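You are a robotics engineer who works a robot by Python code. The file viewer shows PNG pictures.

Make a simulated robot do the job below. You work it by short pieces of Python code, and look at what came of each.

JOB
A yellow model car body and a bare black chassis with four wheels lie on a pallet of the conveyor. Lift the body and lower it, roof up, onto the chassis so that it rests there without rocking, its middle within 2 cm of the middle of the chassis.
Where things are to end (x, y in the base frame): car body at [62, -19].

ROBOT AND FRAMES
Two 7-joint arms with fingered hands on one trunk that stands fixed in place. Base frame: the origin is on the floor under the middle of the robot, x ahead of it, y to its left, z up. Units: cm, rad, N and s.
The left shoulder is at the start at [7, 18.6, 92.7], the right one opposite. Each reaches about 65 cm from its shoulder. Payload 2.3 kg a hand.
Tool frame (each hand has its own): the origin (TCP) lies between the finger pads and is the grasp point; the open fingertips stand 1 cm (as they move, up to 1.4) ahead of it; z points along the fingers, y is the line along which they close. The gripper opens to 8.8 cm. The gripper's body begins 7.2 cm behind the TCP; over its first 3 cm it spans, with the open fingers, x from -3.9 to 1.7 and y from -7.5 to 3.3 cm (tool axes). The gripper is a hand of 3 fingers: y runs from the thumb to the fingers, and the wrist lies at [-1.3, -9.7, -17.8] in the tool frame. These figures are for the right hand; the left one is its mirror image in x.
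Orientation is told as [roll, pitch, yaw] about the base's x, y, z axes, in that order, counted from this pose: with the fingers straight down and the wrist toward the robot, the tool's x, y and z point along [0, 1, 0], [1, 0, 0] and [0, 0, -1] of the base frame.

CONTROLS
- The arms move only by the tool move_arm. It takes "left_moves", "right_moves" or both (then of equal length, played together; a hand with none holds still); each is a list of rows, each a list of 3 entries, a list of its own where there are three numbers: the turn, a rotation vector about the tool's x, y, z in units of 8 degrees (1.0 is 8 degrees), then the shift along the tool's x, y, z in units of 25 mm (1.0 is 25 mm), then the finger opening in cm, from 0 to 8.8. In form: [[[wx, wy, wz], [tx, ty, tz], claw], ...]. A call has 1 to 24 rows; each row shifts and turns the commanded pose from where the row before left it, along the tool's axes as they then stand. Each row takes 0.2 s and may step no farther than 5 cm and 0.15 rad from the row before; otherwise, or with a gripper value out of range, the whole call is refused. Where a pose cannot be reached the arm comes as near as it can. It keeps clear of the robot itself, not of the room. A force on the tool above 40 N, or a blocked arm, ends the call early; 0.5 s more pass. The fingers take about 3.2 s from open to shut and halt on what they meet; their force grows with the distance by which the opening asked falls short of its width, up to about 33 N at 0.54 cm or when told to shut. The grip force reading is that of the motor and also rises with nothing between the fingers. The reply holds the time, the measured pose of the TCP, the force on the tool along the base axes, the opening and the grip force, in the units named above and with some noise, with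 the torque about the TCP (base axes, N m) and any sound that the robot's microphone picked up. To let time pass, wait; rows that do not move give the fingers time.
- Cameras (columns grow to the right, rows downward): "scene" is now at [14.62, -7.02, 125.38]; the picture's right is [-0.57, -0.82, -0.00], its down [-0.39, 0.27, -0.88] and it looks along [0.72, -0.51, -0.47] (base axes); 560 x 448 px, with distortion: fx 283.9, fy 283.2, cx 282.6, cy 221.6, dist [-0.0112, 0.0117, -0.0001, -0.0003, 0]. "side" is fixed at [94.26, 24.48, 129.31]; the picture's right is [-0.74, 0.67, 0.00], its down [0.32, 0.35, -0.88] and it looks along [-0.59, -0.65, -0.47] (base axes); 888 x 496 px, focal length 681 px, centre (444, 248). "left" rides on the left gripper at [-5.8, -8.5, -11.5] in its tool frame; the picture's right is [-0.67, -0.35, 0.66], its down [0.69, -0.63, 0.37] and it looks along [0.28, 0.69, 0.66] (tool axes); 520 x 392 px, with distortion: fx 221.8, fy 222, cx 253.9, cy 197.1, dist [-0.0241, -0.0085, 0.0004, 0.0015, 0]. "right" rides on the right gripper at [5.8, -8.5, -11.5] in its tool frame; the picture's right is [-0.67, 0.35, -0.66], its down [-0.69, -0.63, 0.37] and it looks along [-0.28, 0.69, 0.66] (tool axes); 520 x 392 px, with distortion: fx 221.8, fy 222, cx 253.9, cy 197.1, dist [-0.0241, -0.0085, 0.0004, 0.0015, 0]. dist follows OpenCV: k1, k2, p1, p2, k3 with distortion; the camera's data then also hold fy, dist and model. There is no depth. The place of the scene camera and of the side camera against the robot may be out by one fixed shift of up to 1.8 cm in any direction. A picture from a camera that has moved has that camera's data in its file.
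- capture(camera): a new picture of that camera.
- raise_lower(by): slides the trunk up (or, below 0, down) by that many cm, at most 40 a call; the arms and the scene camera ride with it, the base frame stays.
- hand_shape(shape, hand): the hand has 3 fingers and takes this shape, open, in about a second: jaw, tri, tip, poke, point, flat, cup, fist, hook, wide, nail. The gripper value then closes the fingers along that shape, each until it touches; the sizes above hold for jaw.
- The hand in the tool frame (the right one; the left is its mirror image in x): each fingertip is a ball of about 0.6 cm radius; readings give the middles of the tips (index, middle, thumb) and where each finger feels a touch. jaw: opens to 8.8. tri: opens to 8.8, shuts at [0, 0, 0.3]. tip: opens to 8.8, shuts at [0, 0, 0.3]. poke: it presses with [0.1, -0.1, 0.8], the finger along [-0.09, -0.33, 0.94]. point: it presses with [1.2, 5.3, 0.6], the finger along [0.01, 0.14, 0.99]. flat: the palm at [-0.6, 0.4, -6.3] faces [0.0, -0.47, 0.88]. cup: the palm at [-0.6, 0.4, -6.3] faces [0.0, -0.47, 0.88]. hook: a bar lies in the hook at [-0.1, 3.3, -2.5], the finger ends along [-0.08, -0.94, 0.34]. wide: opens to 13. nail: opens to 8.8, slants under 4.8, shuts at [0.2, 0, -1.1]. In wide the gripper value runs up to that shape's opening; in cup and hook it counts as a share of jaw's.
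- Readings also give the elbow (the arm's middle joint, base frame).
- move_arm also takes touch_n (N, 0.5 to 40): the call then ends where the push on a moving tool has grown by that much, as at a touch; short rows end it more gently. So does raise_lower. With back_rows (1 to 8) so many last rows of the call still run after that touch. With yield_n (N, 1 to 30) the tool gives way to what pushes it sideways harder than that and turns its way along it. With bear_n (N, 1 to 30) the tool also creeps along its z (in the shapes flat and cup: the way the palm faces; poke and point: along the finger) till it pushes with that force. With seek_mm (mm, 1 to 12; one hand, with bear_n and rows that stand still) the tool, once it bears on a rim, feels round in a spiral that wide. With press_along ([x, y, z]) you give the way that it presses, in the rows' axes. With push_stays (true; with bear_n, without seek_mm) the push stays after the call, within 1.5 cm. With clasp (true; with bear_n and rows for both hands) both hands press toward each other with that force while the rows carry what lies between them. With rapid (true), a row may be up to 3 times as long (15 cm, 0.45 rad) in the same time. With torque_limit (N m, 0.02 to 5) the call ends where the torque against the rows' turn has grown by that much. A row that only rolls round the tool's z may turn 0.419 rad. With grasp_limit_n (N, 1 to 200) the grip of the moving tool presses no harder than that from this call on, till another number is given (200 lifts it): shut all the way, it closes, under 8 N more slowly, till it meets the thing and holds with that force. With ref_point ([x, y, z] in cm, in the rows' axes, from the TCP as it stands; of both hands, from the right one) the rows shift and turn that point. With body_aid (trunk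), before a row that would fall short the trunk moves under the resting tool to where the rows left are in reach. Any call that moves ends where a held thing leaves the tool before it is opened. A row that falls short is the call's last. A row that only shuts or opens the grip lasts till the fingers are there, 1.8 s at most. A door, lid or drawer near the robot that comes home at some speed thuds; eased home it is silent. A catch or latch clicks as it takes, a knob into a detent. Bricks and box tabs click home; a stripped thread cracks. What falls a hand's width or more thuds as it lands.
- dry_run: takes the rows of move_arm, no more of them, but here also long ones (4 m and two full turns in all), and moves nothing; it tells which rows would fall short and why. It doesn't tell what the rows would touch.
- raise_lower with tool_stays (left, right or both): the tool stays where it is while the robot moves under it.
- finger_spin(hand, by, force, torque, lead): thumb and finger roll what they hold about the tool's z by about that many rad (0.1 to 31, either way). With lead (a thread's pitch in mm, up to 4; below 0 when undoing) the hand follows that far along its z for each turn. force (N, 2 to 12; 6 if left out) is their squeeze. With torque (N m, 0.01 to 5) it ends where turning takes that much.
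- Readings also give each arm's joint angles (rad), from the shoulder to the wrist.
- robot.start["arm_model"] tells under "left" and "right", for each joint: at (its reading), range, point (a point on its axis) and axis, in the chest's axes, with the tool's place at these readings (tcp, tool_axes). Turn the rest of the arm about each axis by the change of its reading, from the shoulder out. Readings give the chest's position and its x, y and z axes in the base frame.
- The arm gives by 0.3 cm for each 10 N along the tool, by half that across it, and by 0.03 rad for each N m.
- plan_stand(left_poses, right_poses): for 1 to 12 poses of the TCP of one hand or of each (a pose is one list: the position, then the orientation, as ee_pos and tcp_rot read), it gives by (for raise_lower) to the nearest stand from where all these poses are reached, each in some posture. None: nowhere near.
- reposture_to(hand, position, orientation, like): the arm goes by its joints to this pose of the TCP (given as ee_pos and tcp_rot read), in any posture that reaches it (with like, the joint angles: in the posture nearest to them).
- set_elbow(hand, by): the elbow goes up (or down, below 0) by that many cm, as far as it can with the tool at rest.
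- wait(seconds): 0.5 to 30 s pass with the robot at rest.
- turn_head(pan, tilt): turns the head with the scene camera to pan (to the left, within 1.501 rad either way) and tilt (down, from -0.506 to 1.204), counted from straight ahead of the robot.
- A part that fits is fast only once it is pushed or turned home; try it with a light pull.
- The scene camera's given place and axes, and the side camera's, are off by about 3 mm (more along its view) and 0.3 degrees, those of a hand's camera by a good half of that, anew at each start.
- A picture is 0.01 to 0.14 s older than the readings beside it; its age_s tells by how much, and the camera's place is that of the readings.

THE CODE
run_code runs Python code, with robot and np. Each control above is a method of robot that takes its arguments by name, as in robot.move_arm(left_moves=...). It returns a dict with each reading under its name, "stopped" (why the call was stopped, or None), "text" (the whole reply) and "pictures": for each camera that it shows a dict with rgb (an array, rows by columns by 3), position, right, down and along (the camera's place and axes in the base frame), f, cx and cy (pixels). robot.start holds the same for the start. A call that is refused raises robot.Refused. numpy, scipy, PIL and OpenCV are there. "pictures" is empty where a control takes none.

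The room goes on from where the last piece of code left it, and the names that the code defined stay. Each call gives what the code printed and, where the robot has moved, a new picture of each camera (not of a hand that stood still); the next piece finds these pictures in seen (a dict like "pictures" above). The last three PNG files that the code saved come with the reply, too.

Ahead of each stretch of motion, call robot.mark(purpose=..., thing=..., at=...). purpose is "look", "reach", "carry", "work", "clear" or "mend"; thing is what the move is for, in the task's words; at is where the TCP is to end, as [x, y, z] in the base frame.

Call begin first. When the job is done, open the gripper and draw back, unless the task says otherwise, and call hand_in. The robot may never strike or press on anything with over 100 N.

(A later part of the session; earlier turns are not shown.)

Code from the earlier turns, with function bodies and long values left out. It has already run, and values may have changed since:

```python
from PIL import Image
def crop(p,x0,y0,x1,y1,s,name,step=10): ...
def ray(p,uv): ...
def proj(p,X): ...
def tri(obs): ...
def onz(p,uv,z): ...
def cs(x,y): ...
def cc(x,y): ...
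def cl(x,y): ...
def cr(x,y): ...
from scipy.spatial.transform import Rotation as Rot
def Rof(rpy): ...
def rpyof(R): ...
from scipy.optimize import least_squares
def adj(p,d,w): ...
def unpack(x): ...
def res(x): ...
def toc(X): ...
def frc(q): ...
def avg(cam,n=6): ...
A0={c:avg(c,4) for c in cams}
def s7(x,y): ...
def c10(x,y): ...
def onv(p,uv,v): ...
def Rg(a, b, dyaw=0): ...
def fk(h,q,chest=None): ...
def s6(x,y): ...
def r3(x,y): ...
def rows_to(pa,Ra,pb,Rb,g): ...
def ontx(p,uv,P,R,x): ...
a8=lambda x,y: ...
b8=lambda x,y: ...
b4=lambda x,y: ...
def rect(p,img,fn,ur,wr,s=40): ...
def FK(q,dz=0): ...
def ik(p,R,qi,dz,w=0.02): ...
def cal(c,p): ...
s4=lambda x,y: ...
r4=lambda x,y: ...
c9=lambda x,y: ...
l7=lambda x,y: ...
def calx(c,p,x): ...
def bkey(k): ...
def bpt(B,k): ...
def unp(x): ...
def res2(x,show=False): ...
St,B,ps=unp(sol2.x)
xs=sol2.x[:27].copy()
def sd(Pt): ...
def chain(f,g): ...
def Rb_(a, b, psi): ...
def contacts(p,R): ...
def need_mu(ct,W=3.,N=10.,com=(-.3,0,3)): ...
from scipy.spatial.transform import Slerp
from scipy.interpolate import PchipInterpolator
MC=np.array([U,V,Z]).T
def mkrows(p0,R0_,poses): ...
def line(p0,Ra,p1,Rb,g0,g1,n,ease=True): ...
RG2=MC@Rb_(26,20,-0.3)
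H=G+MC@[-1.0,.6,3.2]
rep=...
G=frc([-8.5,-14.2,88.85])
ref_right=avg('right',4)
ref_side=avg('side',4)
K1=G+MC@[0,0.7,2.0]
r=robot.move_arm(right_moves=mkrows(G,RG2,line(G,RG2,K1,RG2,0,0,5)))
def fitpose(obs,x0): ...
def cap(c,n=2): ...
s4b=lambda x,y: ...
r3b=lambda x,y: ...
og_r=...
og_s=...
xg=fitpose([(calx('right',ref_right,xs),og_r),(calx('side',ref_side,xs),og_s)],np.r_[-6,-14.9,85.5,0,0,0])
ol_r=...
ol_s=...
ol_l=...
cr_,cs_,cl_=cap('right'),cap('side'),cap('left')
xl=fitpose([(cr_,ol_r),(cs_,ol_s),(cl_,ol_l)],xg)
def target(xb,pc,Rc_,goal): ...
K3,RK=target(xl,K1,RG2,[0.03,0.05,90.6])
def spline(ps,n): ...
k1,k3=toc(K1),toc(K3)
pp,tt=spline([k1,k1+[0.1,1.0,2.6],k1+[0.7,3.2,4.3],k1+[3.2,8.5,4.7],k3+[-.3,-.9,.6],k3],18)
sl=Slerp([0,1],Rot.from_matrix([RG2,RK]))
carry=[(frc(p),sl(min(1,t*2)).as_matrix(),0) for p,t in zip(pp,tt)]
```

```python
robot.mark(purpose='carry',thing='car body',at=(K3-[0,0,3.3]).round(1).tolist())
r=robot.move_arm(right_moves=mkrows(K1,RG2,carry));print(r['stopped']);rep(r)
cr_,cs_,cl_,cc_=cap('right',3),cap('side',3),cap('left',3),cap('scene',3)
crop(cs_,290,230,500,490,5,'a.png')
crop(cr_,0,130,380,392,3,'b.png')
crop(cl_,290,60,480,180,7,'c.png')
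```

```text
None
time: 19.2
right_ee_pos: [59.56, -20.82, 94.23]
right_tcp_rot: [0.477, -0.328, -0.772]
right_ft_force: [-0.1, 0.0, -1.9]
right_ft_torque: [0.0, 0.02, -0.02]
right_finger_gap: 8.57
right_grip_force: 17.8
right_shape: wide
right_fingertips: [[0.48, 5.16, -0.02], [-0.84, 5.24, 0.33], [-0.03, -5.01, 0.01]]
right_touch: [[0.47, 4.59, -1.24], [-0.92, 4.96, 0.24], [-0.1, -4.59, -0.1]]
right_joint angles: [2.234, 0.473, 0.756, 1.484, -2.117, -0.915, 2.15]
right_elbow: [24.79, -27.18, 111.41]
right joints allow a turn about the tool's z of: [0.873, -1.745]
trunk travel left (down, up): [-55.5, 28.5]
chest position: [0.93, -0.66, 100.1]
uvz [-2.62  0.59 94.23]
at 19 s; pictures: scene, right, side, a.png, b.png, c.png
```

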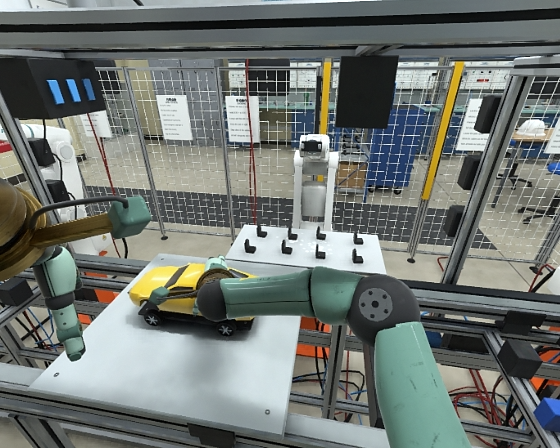

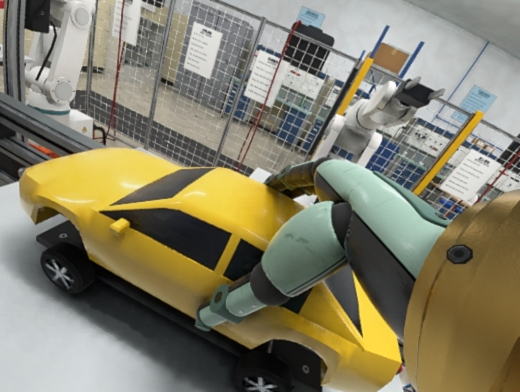

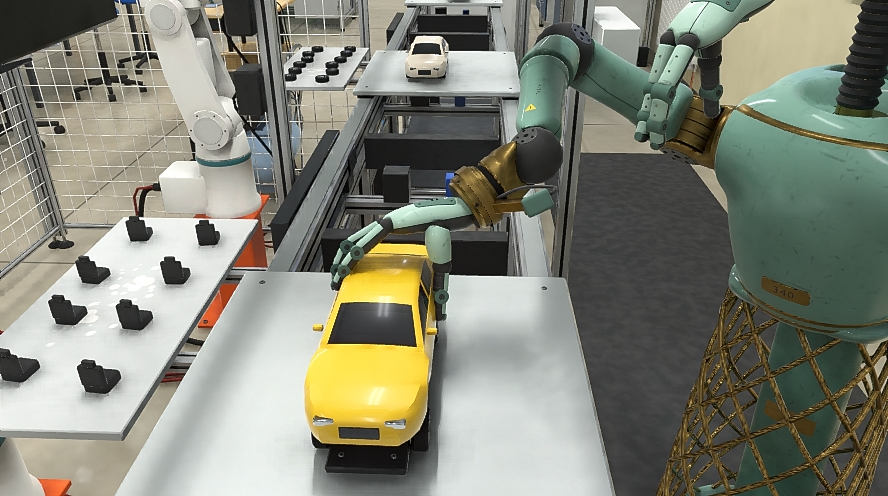

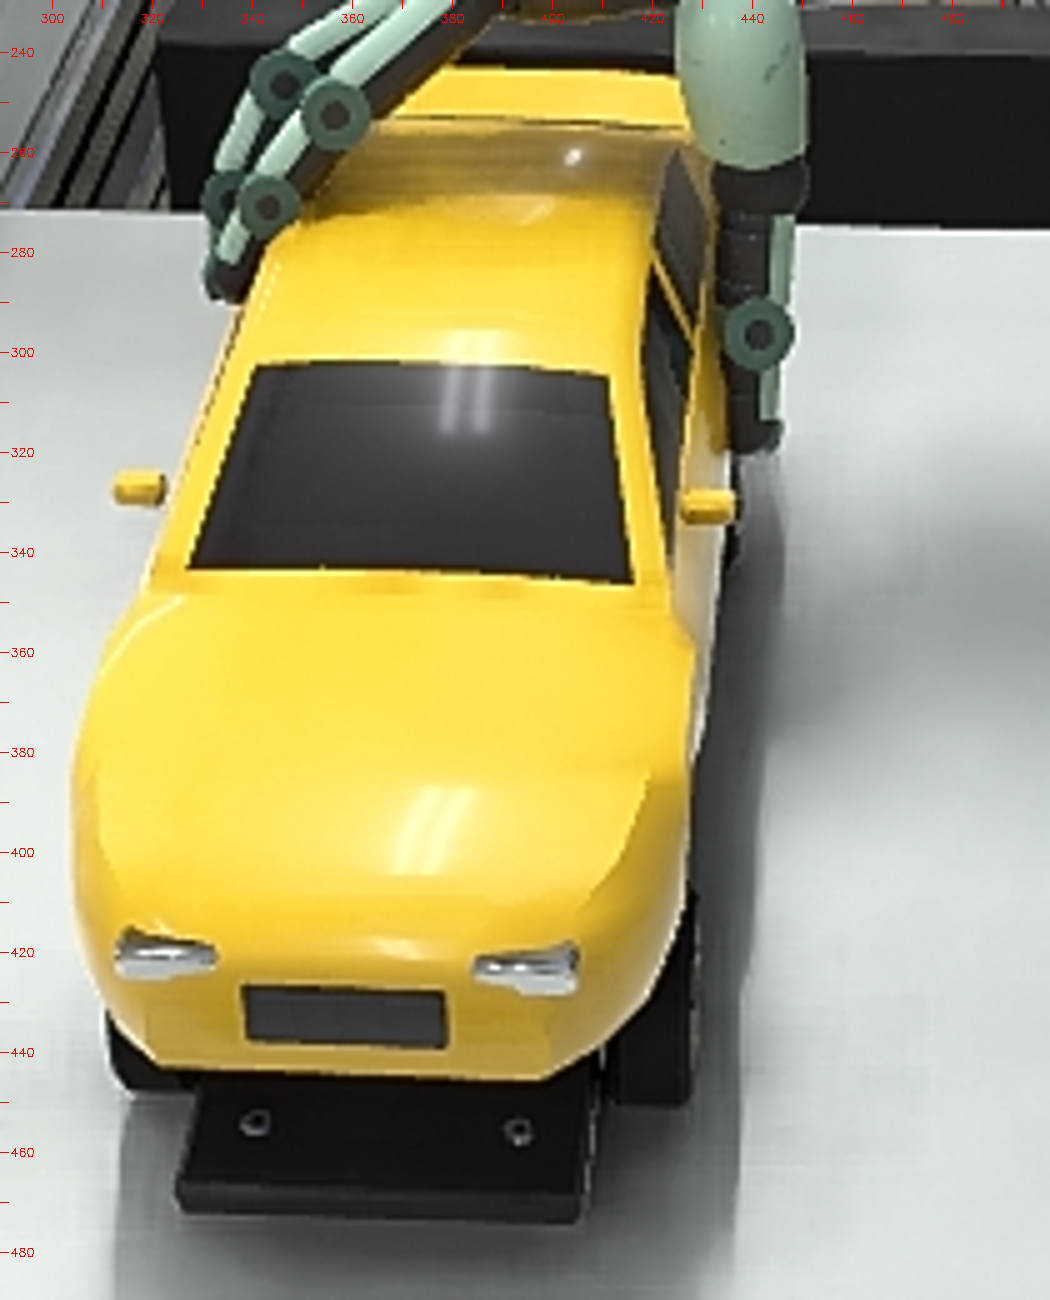

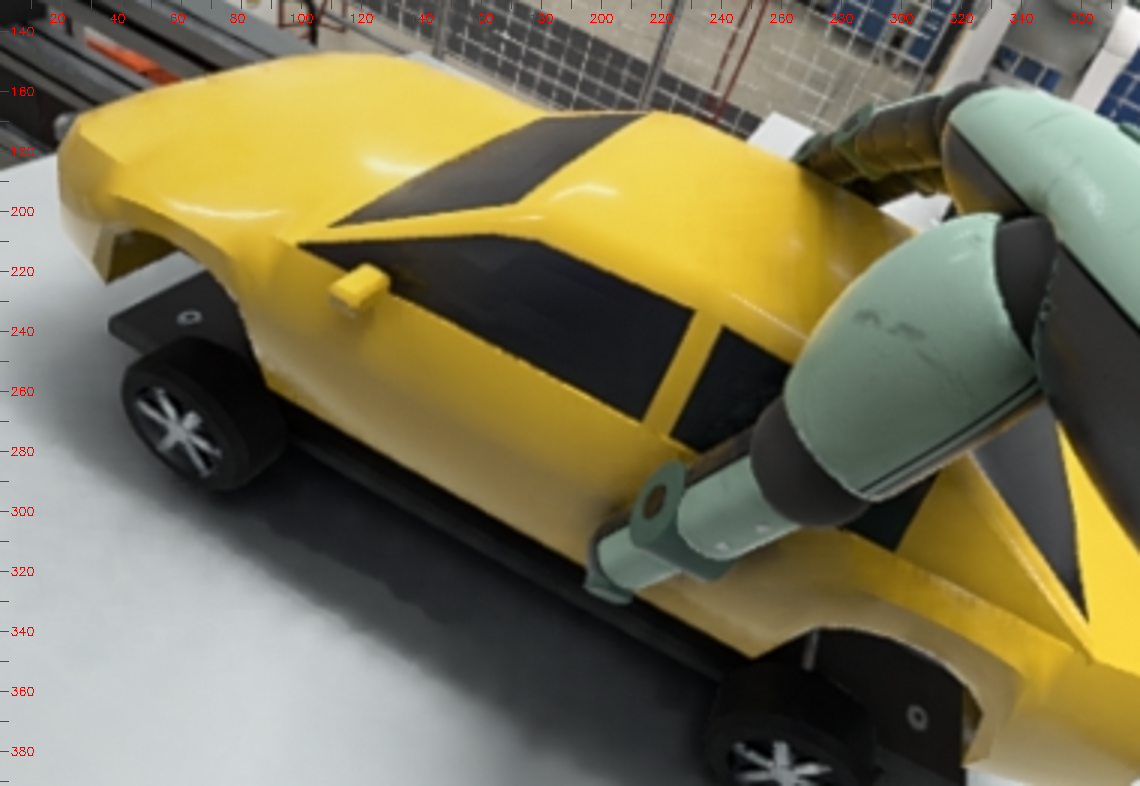

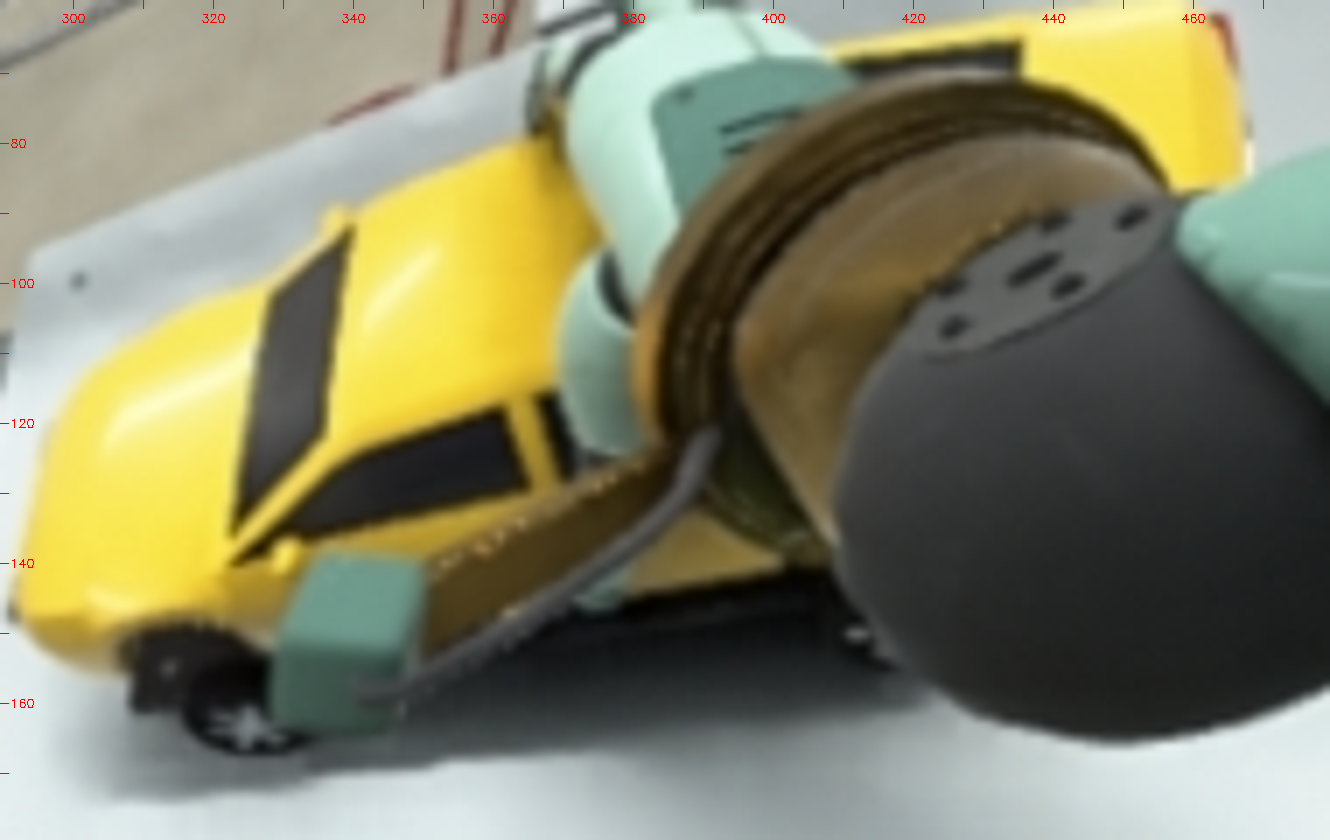

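```python
s5=lambda x,y:(290+x/5-.5,230+y/5-.5)
l7b=lambda x,y:(290+x/7-.5,60+y/7-.5)
o_r={'ws top L':r3b(517,204),'ws top R':r3b(650,113),'ws bot L':r3b(327,226),'sw1 tip':r3b(295,245),'sw1 top rear':r3b(696,311),'sw1 bot rear':r3b(642,421),'sw2 top front':r3b(723,325),'sw2 bot front':r3b(669,436),'sw2 bot rear':r3b(894,552),'fa f':r3b(106,284),'fa r':r3b(268,387),'ra f':r3b(753,657),'ra r':r3b(962,766),'rw bot L':r3b(1088,626)}
o_s={'ws top L':s5(609,377),'ws top R':s5(256,366),'ws bot L':s5(635,584),'ws bot R':s5(186,571),'mirror L':s5(708,506),'mirror R':s5(139,487),'grill top L':s5(445,991),'grill top R':s5(240,984),'nose L':s5(546,1081),'nose R':s5(159,1069)}
o_l={'ws top L':l7b(326,433),'ws top R':l7b(356,224),'ws bot L':l7b(232,537),'ws bot R':l7b(272,296),'mirror L':l7b(287,554),'sw1 top rear':l7b(505,404),'sw1 bot rear':l7b(531,488),'sw1 tip':l7b(227,567)}
xh=fitpose([(cr_,o_r),(cs_,o_s),(cl_,o_l)],np.r_[0,0,90.6,0,0,0])
fitpose([(cr_,o_r)],xh);fitpose([(cs_,o_s),(cl_,o_l)],xh)
for c,k,uv in [(cr_,'screw FL',r3b(189,317)),(cr_,'screw RL',r3b(917,717)),(cs_,'screw FL',s5(518,1132)),(cs_,'screw FR',s5(256,1122)),(cl_,'screw FL',l7b(170,667))]:
    print(k,(proj(c,St[k])[0]-uv).round(1),toc(onz(c,uv,87.27)).round(2))
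for uv in [r3b(178,431),r3b(783,768)]: print('hub',onv(cr_,uv,5.2).round(2),toc(onz(cr_,uv,87.5)).round(2))
for k in ['fa f','fa r','ra f','ra r']: print(k,onv(cr_,o_r[k],5.0).round(2))
```

```text
pose [-0.06 -0.01 90.55] deg [-0.4  -0.15 -0.33] rms 0.87
pose [-0.08 -0.07 90.49] deg [-0.49  0.11 -0.68] rms 0.98
pose [-0.13  0.02 90.65] deg [ 0.01  0.59 -0.38] rms 0.46
screw FL [ 0.2 -0.7] [11.    2.28 87.27]
screw RL [ 1.5 -0.7] [-10.84   2.37  87.27]
screw FL [-0.1 -0.6] [11.11  2.24 87.27]
screw FR [ 0.5 -0.2] [11.07 -2.19 87.27]
screw FL [0.4 0. ] [11.14  2.2  87.27]
hub [ 7.76  5.2  87.9 ] [ 8.03  5.   87.5 ]
hub [-7.5   5.2  88.01] [-7.65  4.95 87.5 ]
fa f [ 9.73  5.   91.01]
fa r [ 5.5   5.   90.78]
ra f [-5.65  5.   90.69]
ra r [-10.15   5.    90.65]
at 19 s; pictures: none, as the robot has not moved
```

```python
xe=np.r_[-0.09,-0.01,90.57,np.radians([0,0.25,-0.35])]
K4,RK4=target(xe,K3,RK,[0.08,0.05,89.75])
path=line(K3,RK,K4,RK4,0,0,3,ease=False)
zs=[89.3,88.85,88.4,88.0,87.7,87.5]+list(np.arange(87.4,86.65,-0.1))
path+=[(K4+[0,0,z-89.75],RK4,0) for z in zs]
robot.mark(purpose='carry',thing='car body',at=(K4+[0,0,87.27-89.75]).round(1).tolist())
r=robot.move_arm(right_moves=mkrows(K3,RK,path),touch_n=2.5);print(r['stopped']);rep(r)
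cr_,cs_,cl_,cc_=cap('right',3),cap('side',3),cap('left',3),cap('scene',3)
crop(cs_,290,230,500,490,5,'a.png')
crop(cr_,0,130,380,392,3,'b.png')
crop(cc_,115,255,275,350,8,'c.png')
```

```text
stopped in row 15 (right hand): the force on the tool changed by as much as was asked; the commanded pose now lies on the row's line, as far along as the tool got
time: 22.8
right_ee_pos: [59.58, -20.69, 90.69]
right_tcp_rot: [0.483, -0.325, -0.768]
right_ft_force: [0.1, 0.7, -1.0]
right_ft_torque: [-0.02, 0.02, -0.01]
right_finger_gap: 8.57
right_grip_force: 18.2
right_shape: wide
right_fingertips: [[0.48, 5.16, -0.02], [-0.84, 5.24, 0.33], [-0.03, -5.01, 0.01]]
right_touch: [[0.45, 4.58, -1.24], [-0.93, 4.9, 0.34], [-0.1, -4.61, -0.03]]
right_joint angles: [2.154, 0.478, 0.733, 1.513, -2.246, -0.895, 2.281]
right_elbow: [25.27, -27.67, 110.06]
right joints allow a turn about the tool's z of: [1.047, -1.92]
trunk travel left (down, up): [-55.5, 28.5]
chest position: [0.92, -0.66, 100.1]
stopped in row 15 (right hand): the force on the tool changed by as much as was asked; the commanded pose now lies on the row's line, as far along as the tool got
uvz [-2.52  0.66 90.69]
at 23 s; pictures: scene, right, side, a.png, b.png, c.png
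```

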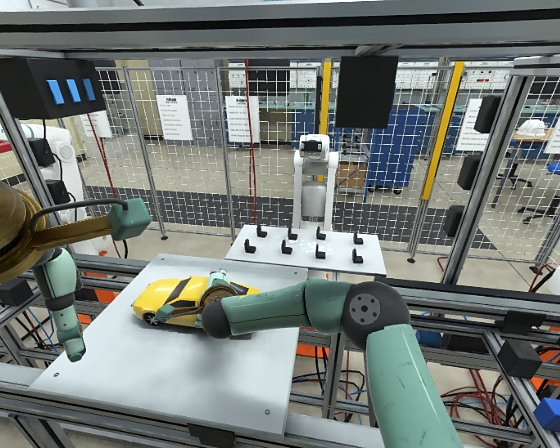

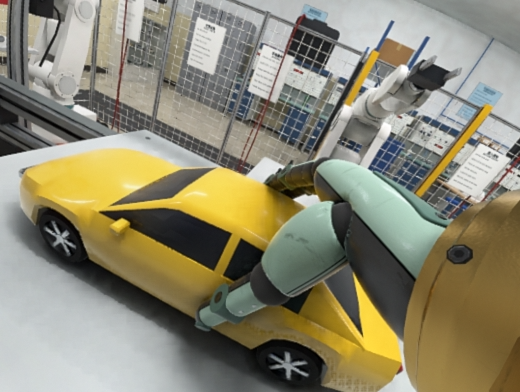

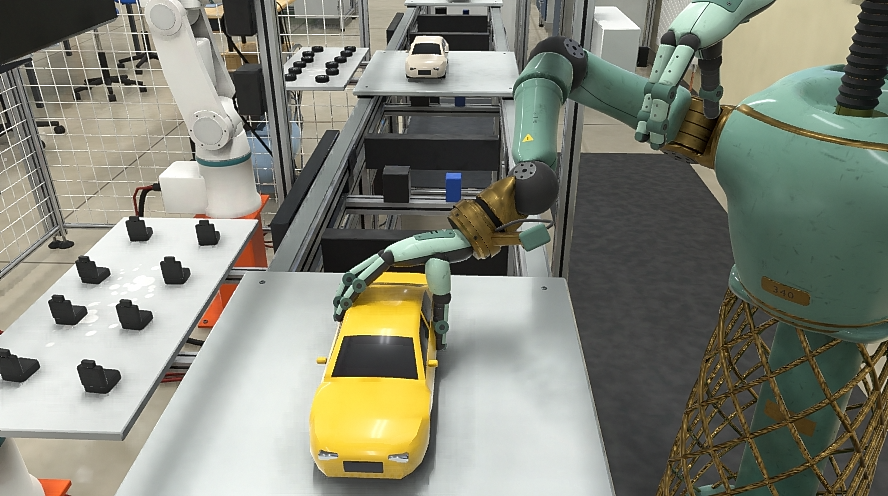

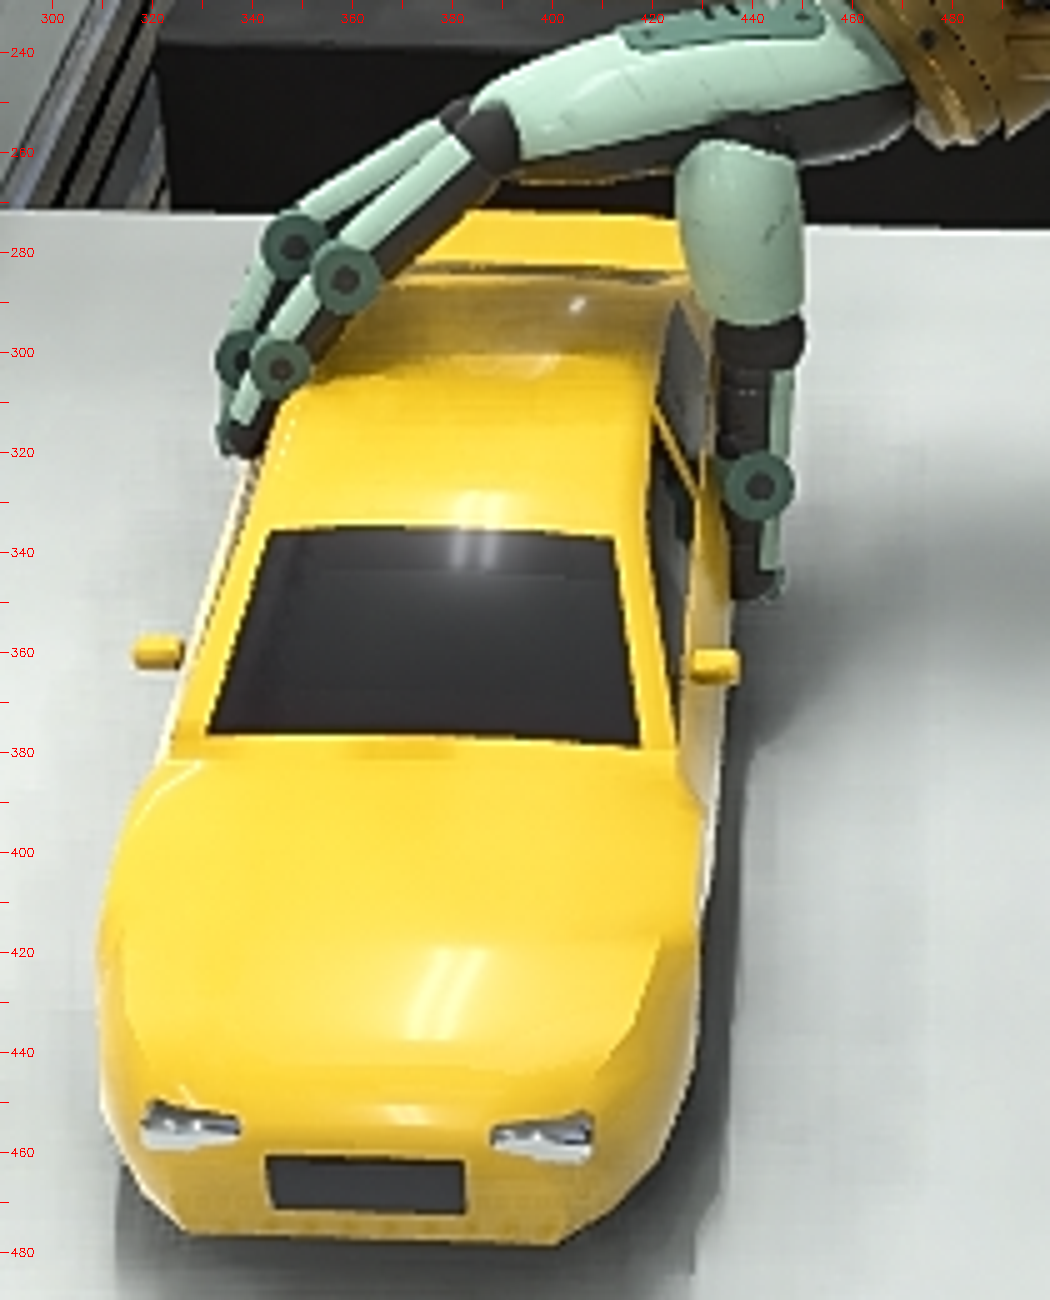

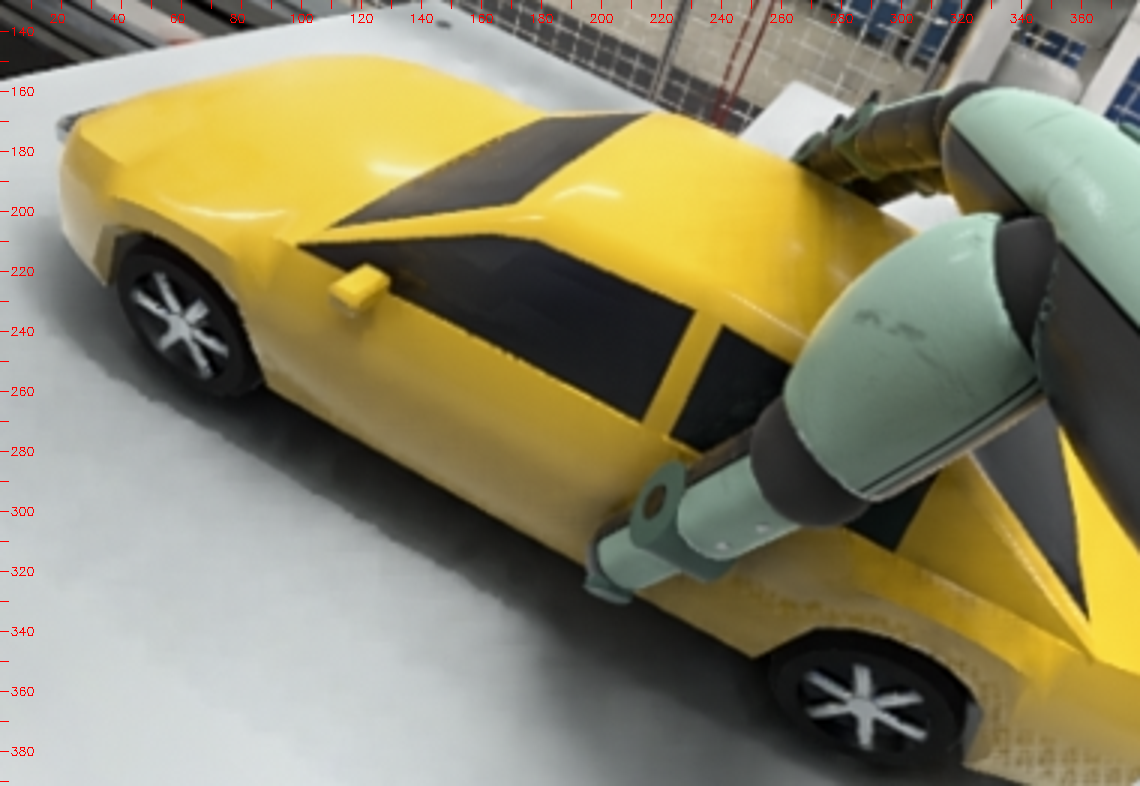

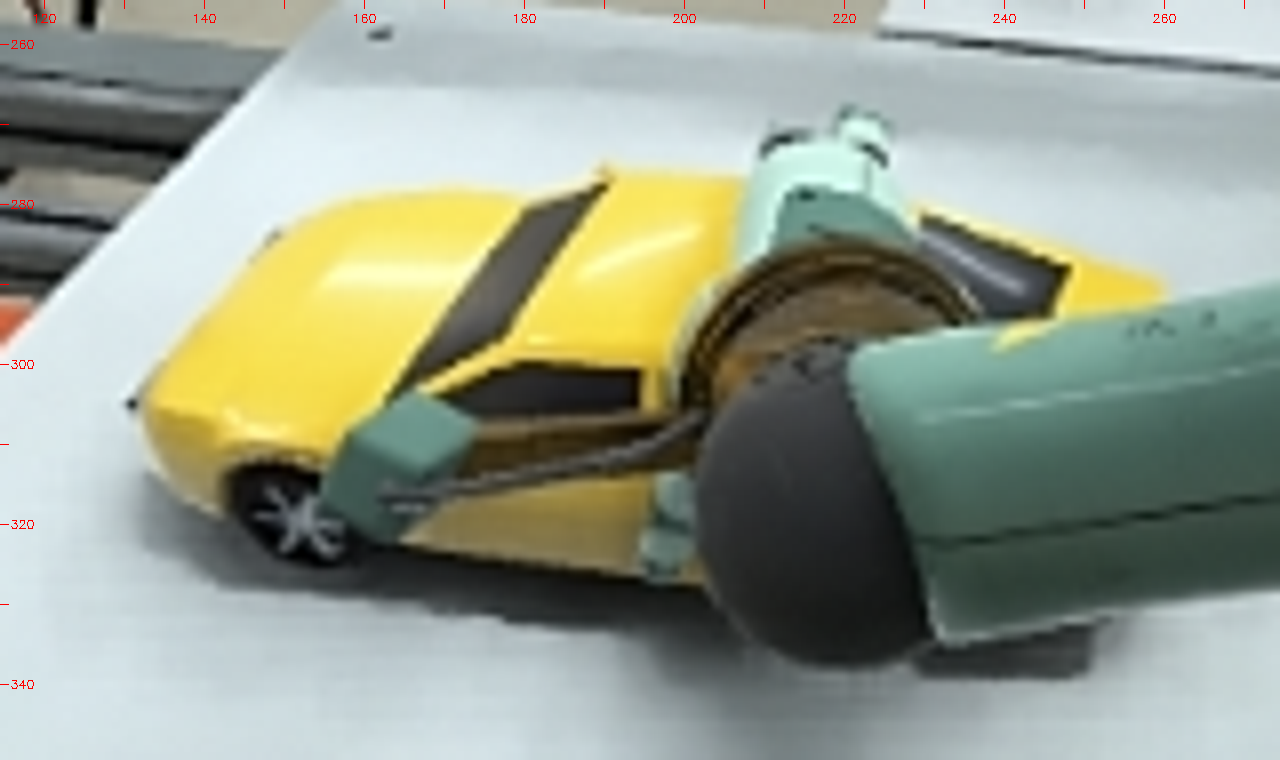

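```python
K5=np.array(r['right_ee_pos']);k5=toc(K5)
pp,tt=spline([k5,k5+[-.6,0,3.5],k5+[-3,.5,7.5],k5+[-10,1,11]],11)
path=[(K5,RK4,12.3)]+[(frc(p),RK4,12.3) for p in pp]
d=robot.dry_run(right_moves=mkrows(K5,RK4,path));print(d['text'])
if 'every row is in reach' in d['text']:
    robot.mark(purpose='clear',thing='car body',at=frc(pp[-1]).round(1).tolist())
    r=robot.move_arm(right_moves=mkrows(K5,RK4,path[:1]));print(r['stopped'],r['right_finger_gap'],r.get('right_touch'))
    if r['right_finger_gap']>11 and not r['stopped']:
        r=robot.move_arm(right_moves=mkrows(K5,RK4,path[1:]));print(r['stopped']);rep(r)
cr_,cs_,cl_,cc_=cap('right',3),cap('side',3),cap('left',3),cap('scene',3)
crop(cs_,290,230,500,490,5,'a.png')
crop(cl_,290,60,480,180,7,'b.png')
crop(cc_,115,255,275,350,8,'c.png')
```

```text
every row is in reach
right fingertips at the last pose, as now bent (base frame): [[55.6, -30.0, 103.7], [55.1, -31.0, 102.8], [48.5, -23.6, 100.1]]
None 12.29 None
None
time: 27.1
right_ee_pos: [51.71, -26.92, 101.86]
right_tcp_rot: [0.483, -0.327, -0.768]
right_ft_force: [-0.8, -0.1, 0.0]
right_ft_torque: [-0.02, 0.0, 0.0]
right_finger_gap: 12.25
right_grip_force: 0.2
right_shape: wide
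right_fingertips: [[0.58, 6.72, -0.9], [-0.89, 6.66, -0.78], [-0.04, -6.75, -1.03]]
right_joint angles: [2.683, 0.806, 0.661, 1.819, -1.962, -0.99, 1.887]
right_elbow: [16.1, -33.9, 114.17]
right joints allow a turn about the tool's z of: [1.396, -0.698]
trunk travel left (down, up): [-55.5, 28.5]
chest position: [0.84, -0.82, 100.09]
uvz [-12.49   1.84 101.86]
at 27 s; pictures: scene, right, side, a.png, b.png, c.png
```

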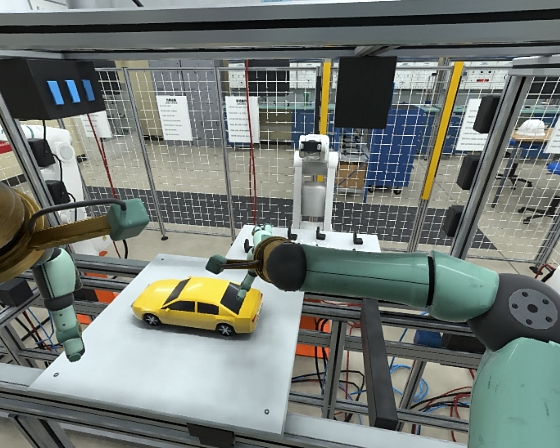

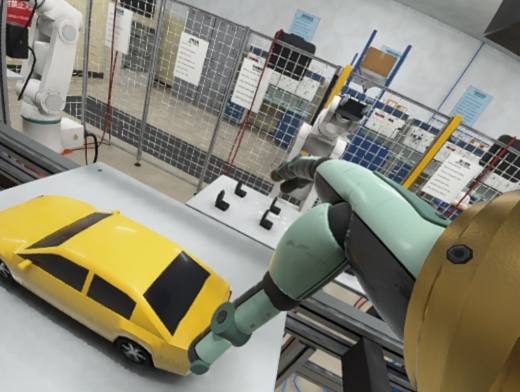

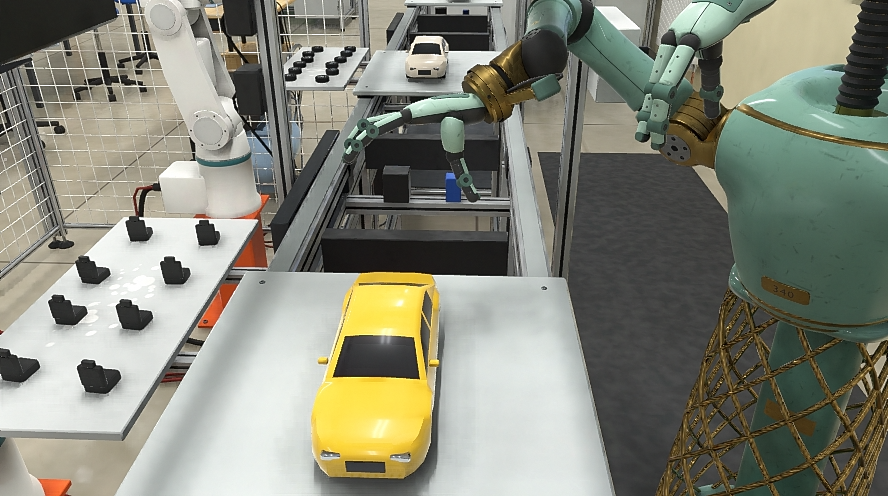

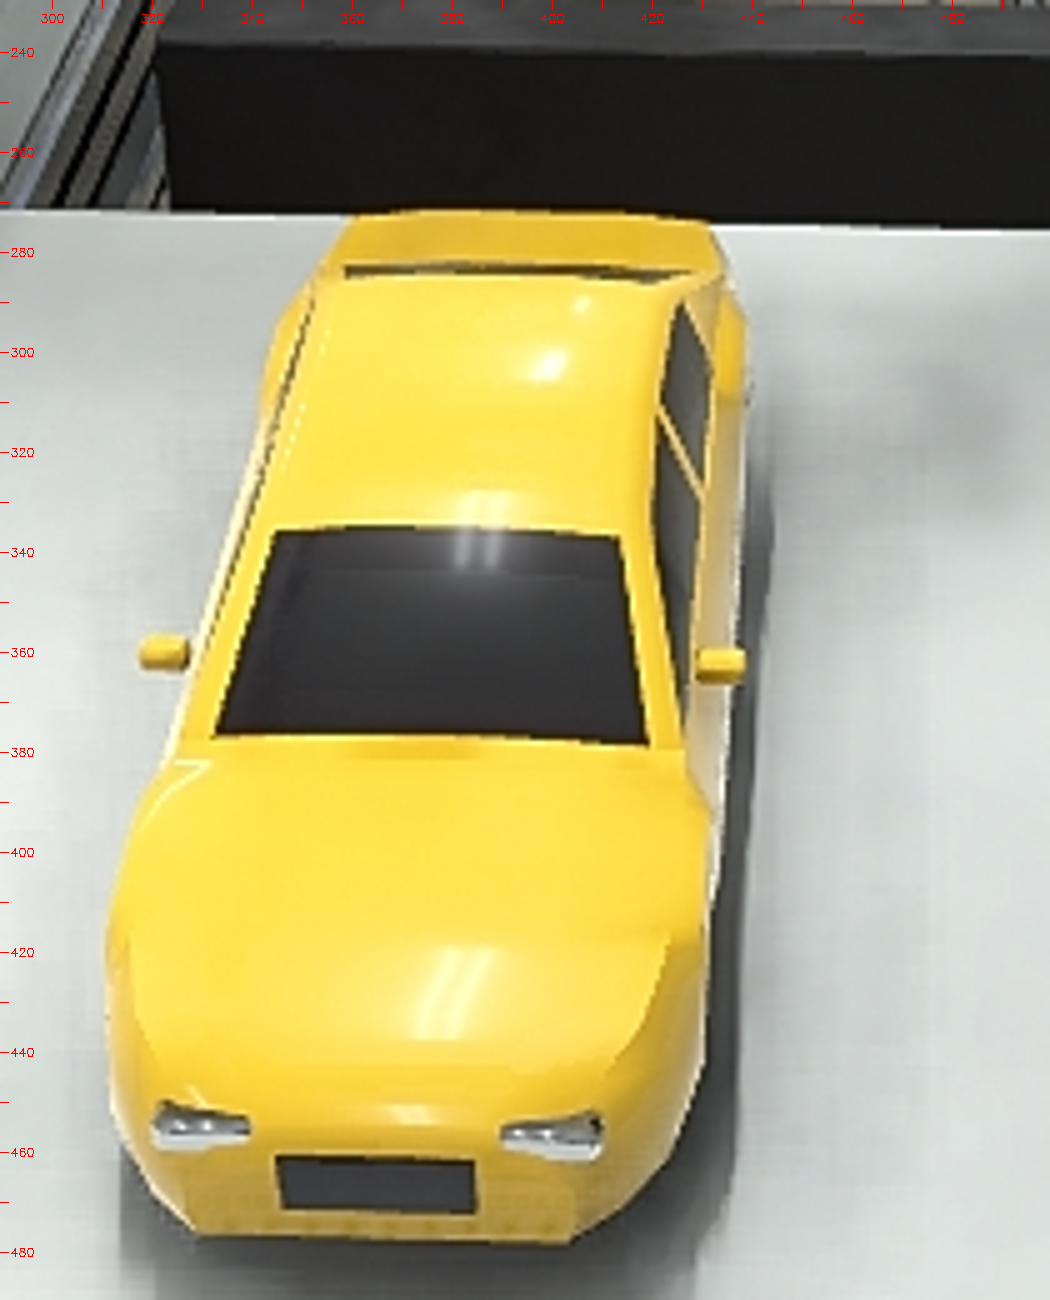

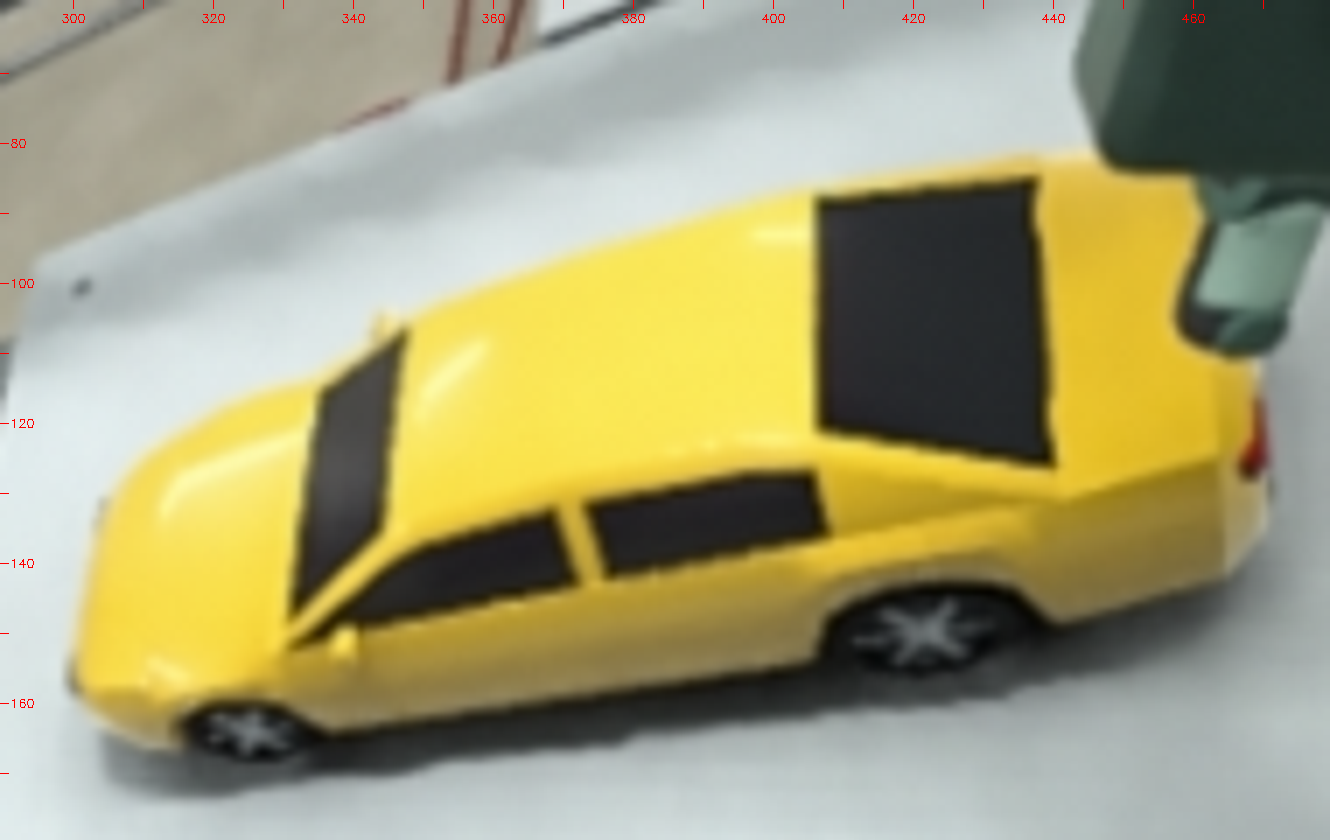

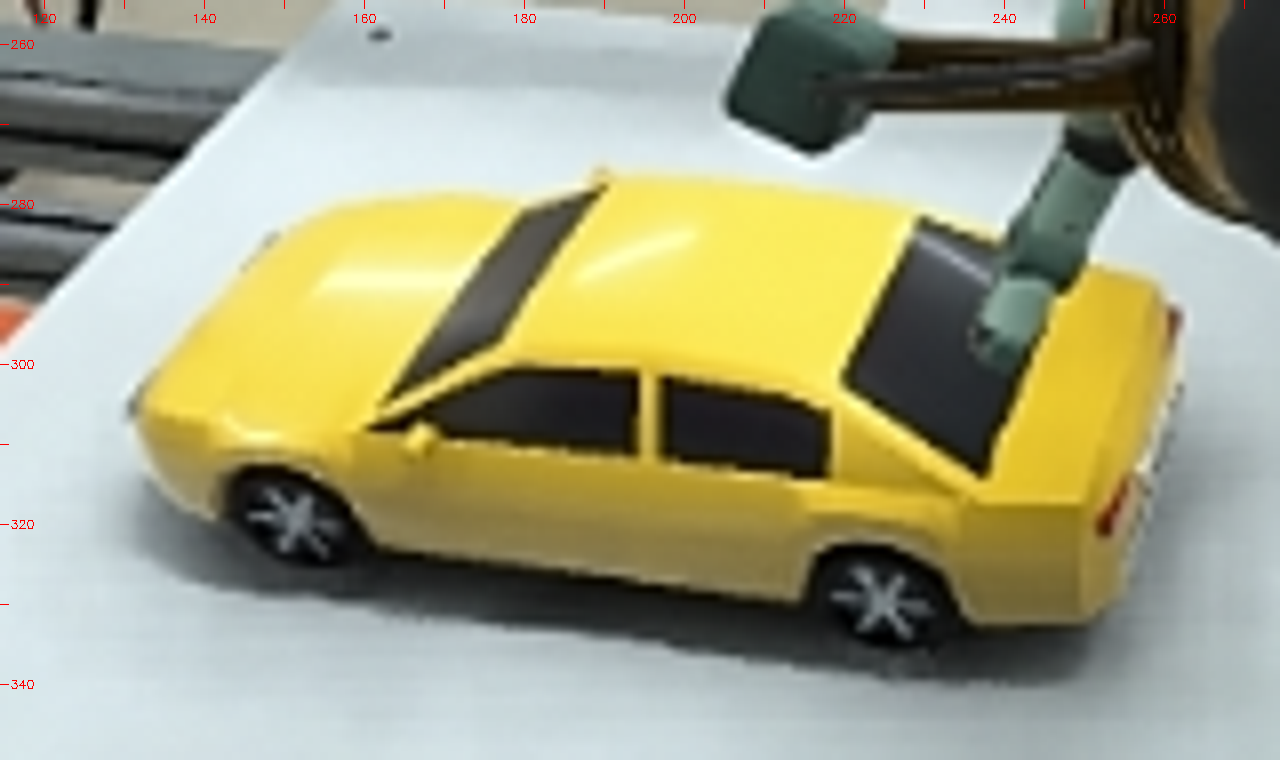

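```python
c8=lambda x,y:(115+x/8-.5,255+y/8-.5)
o_s={'ws top L':s5(619,538),'ws top R':s5(276,532),'ws bot L':s5(650,746),'ws bot R':s5(212,737),'mirror L':s5(720,665),'mirror R':s5(164,653),'grill top L':s5(475,1161),'grill top R':s5(276,1156),'nose L':s5(571,1244),'nose R':s5(197,1236)}
o_l={'ws top L':l7b(383,530),'ws top R':l7b(409,328),'ws bot L':l7b(289,622),'ws bot R':l7b(321,393),'mirror L':l7b(345,643),'sw1 top rear':l7b(556,505),'sw1 bot rear':l7b(581,585),'rw top L':l7b(817,428),'rw top R':l7b(815,199),'rw bot L':l7b(1056,467),'rw bot R':l7b(1038,176),'ra f':l7b(818,660),'ra r':l7b(1060,626)}
o_c={'ws top L':c8(501,339),'ws top R':c8(609,184),'ws bot L':c8(387,399),'mirror L':c8(420,438),'rw top L':c8(842,381),'rw top R':c8(920,217),'rw bot L':c8(987,479),'sw1 top rear':c8(641,370),'sw1 bot rear':c8(639,456)}
xf=fitpose([(cs_,o_s),(cl_,o_l),(cc_,o_c)],np.r_[0,0,87,0,0,0]);print('body middle',frc(xf[:3]).round(2))
for a,b in [((252,732),(295,522)),((927,634),(884,603))]:
    print('hub',toc(onz(cl_,l7b(*a),87.5)).round(2),toc(onz(cc_,c8(*b),87.5)).round(2))
robot.wait(seconds=1.0)
s2=avg('side',3);df=np.abs(s2['rgb'].astype(int)-cs_['rgb']);print('change on car',df[270:480,305:445].mean().round(2),df[270:480,305:445].max(),'elsewhere',df[300:480,470:560].mean().round(2))
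Image.fromarray((np.abs(s2['rgb'].astype(int)-A0['side']['rgb']).clip(0,80)*3).astype(np.uint8)).save('a.png')
```

```text
pose [ 0.05  0.22 87.13] deg [0.53 0.17 0.33] rms 0.45
body middle [ 61.71 -19.18  87.13]
hub [ 8.07  4.96 87.5 ] [ 8.05  4.98 87.5 ]
hub [-7.81  5.04 87.5 ] [-7.85  5.   87.5 ]
change on car 0.48 4 elsewhere 0.53
at 28 s; pictures: scene, side, a.png
```

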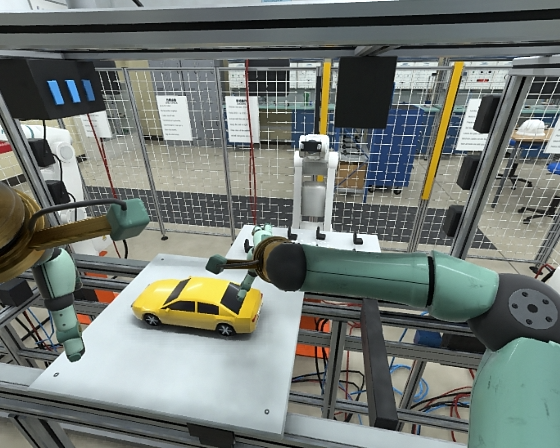

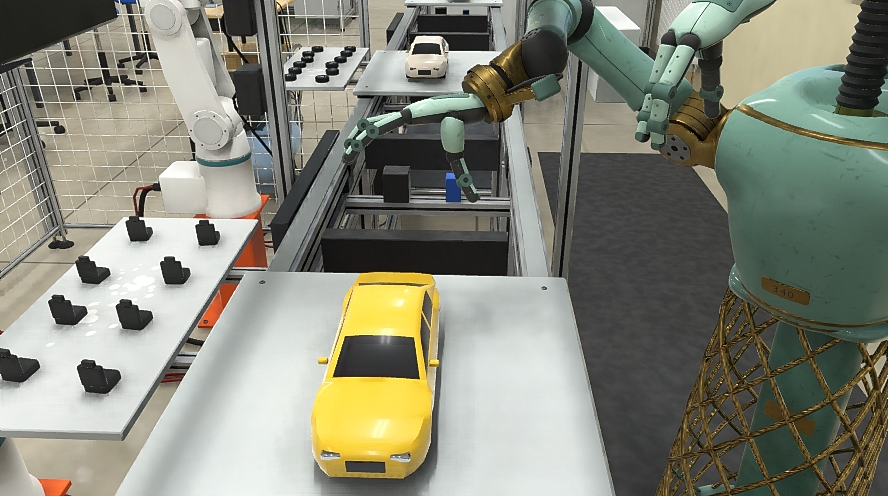

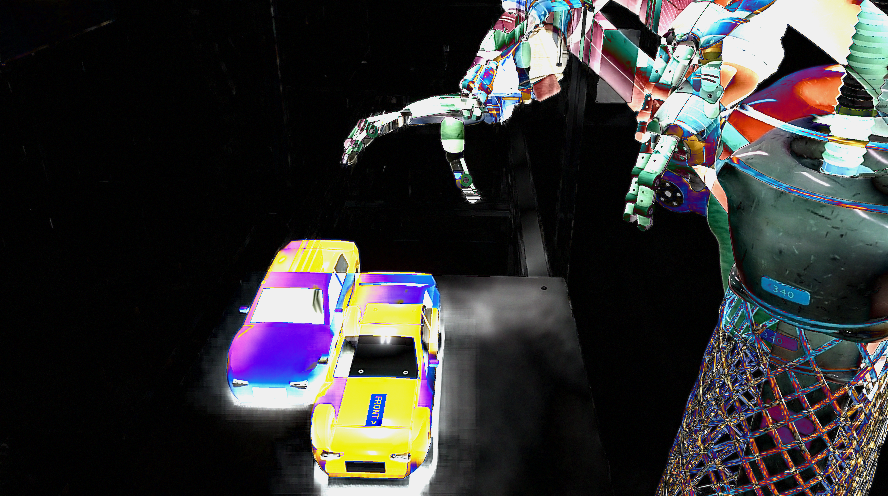

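Request:
hand_in()

```text
Handed in.
```

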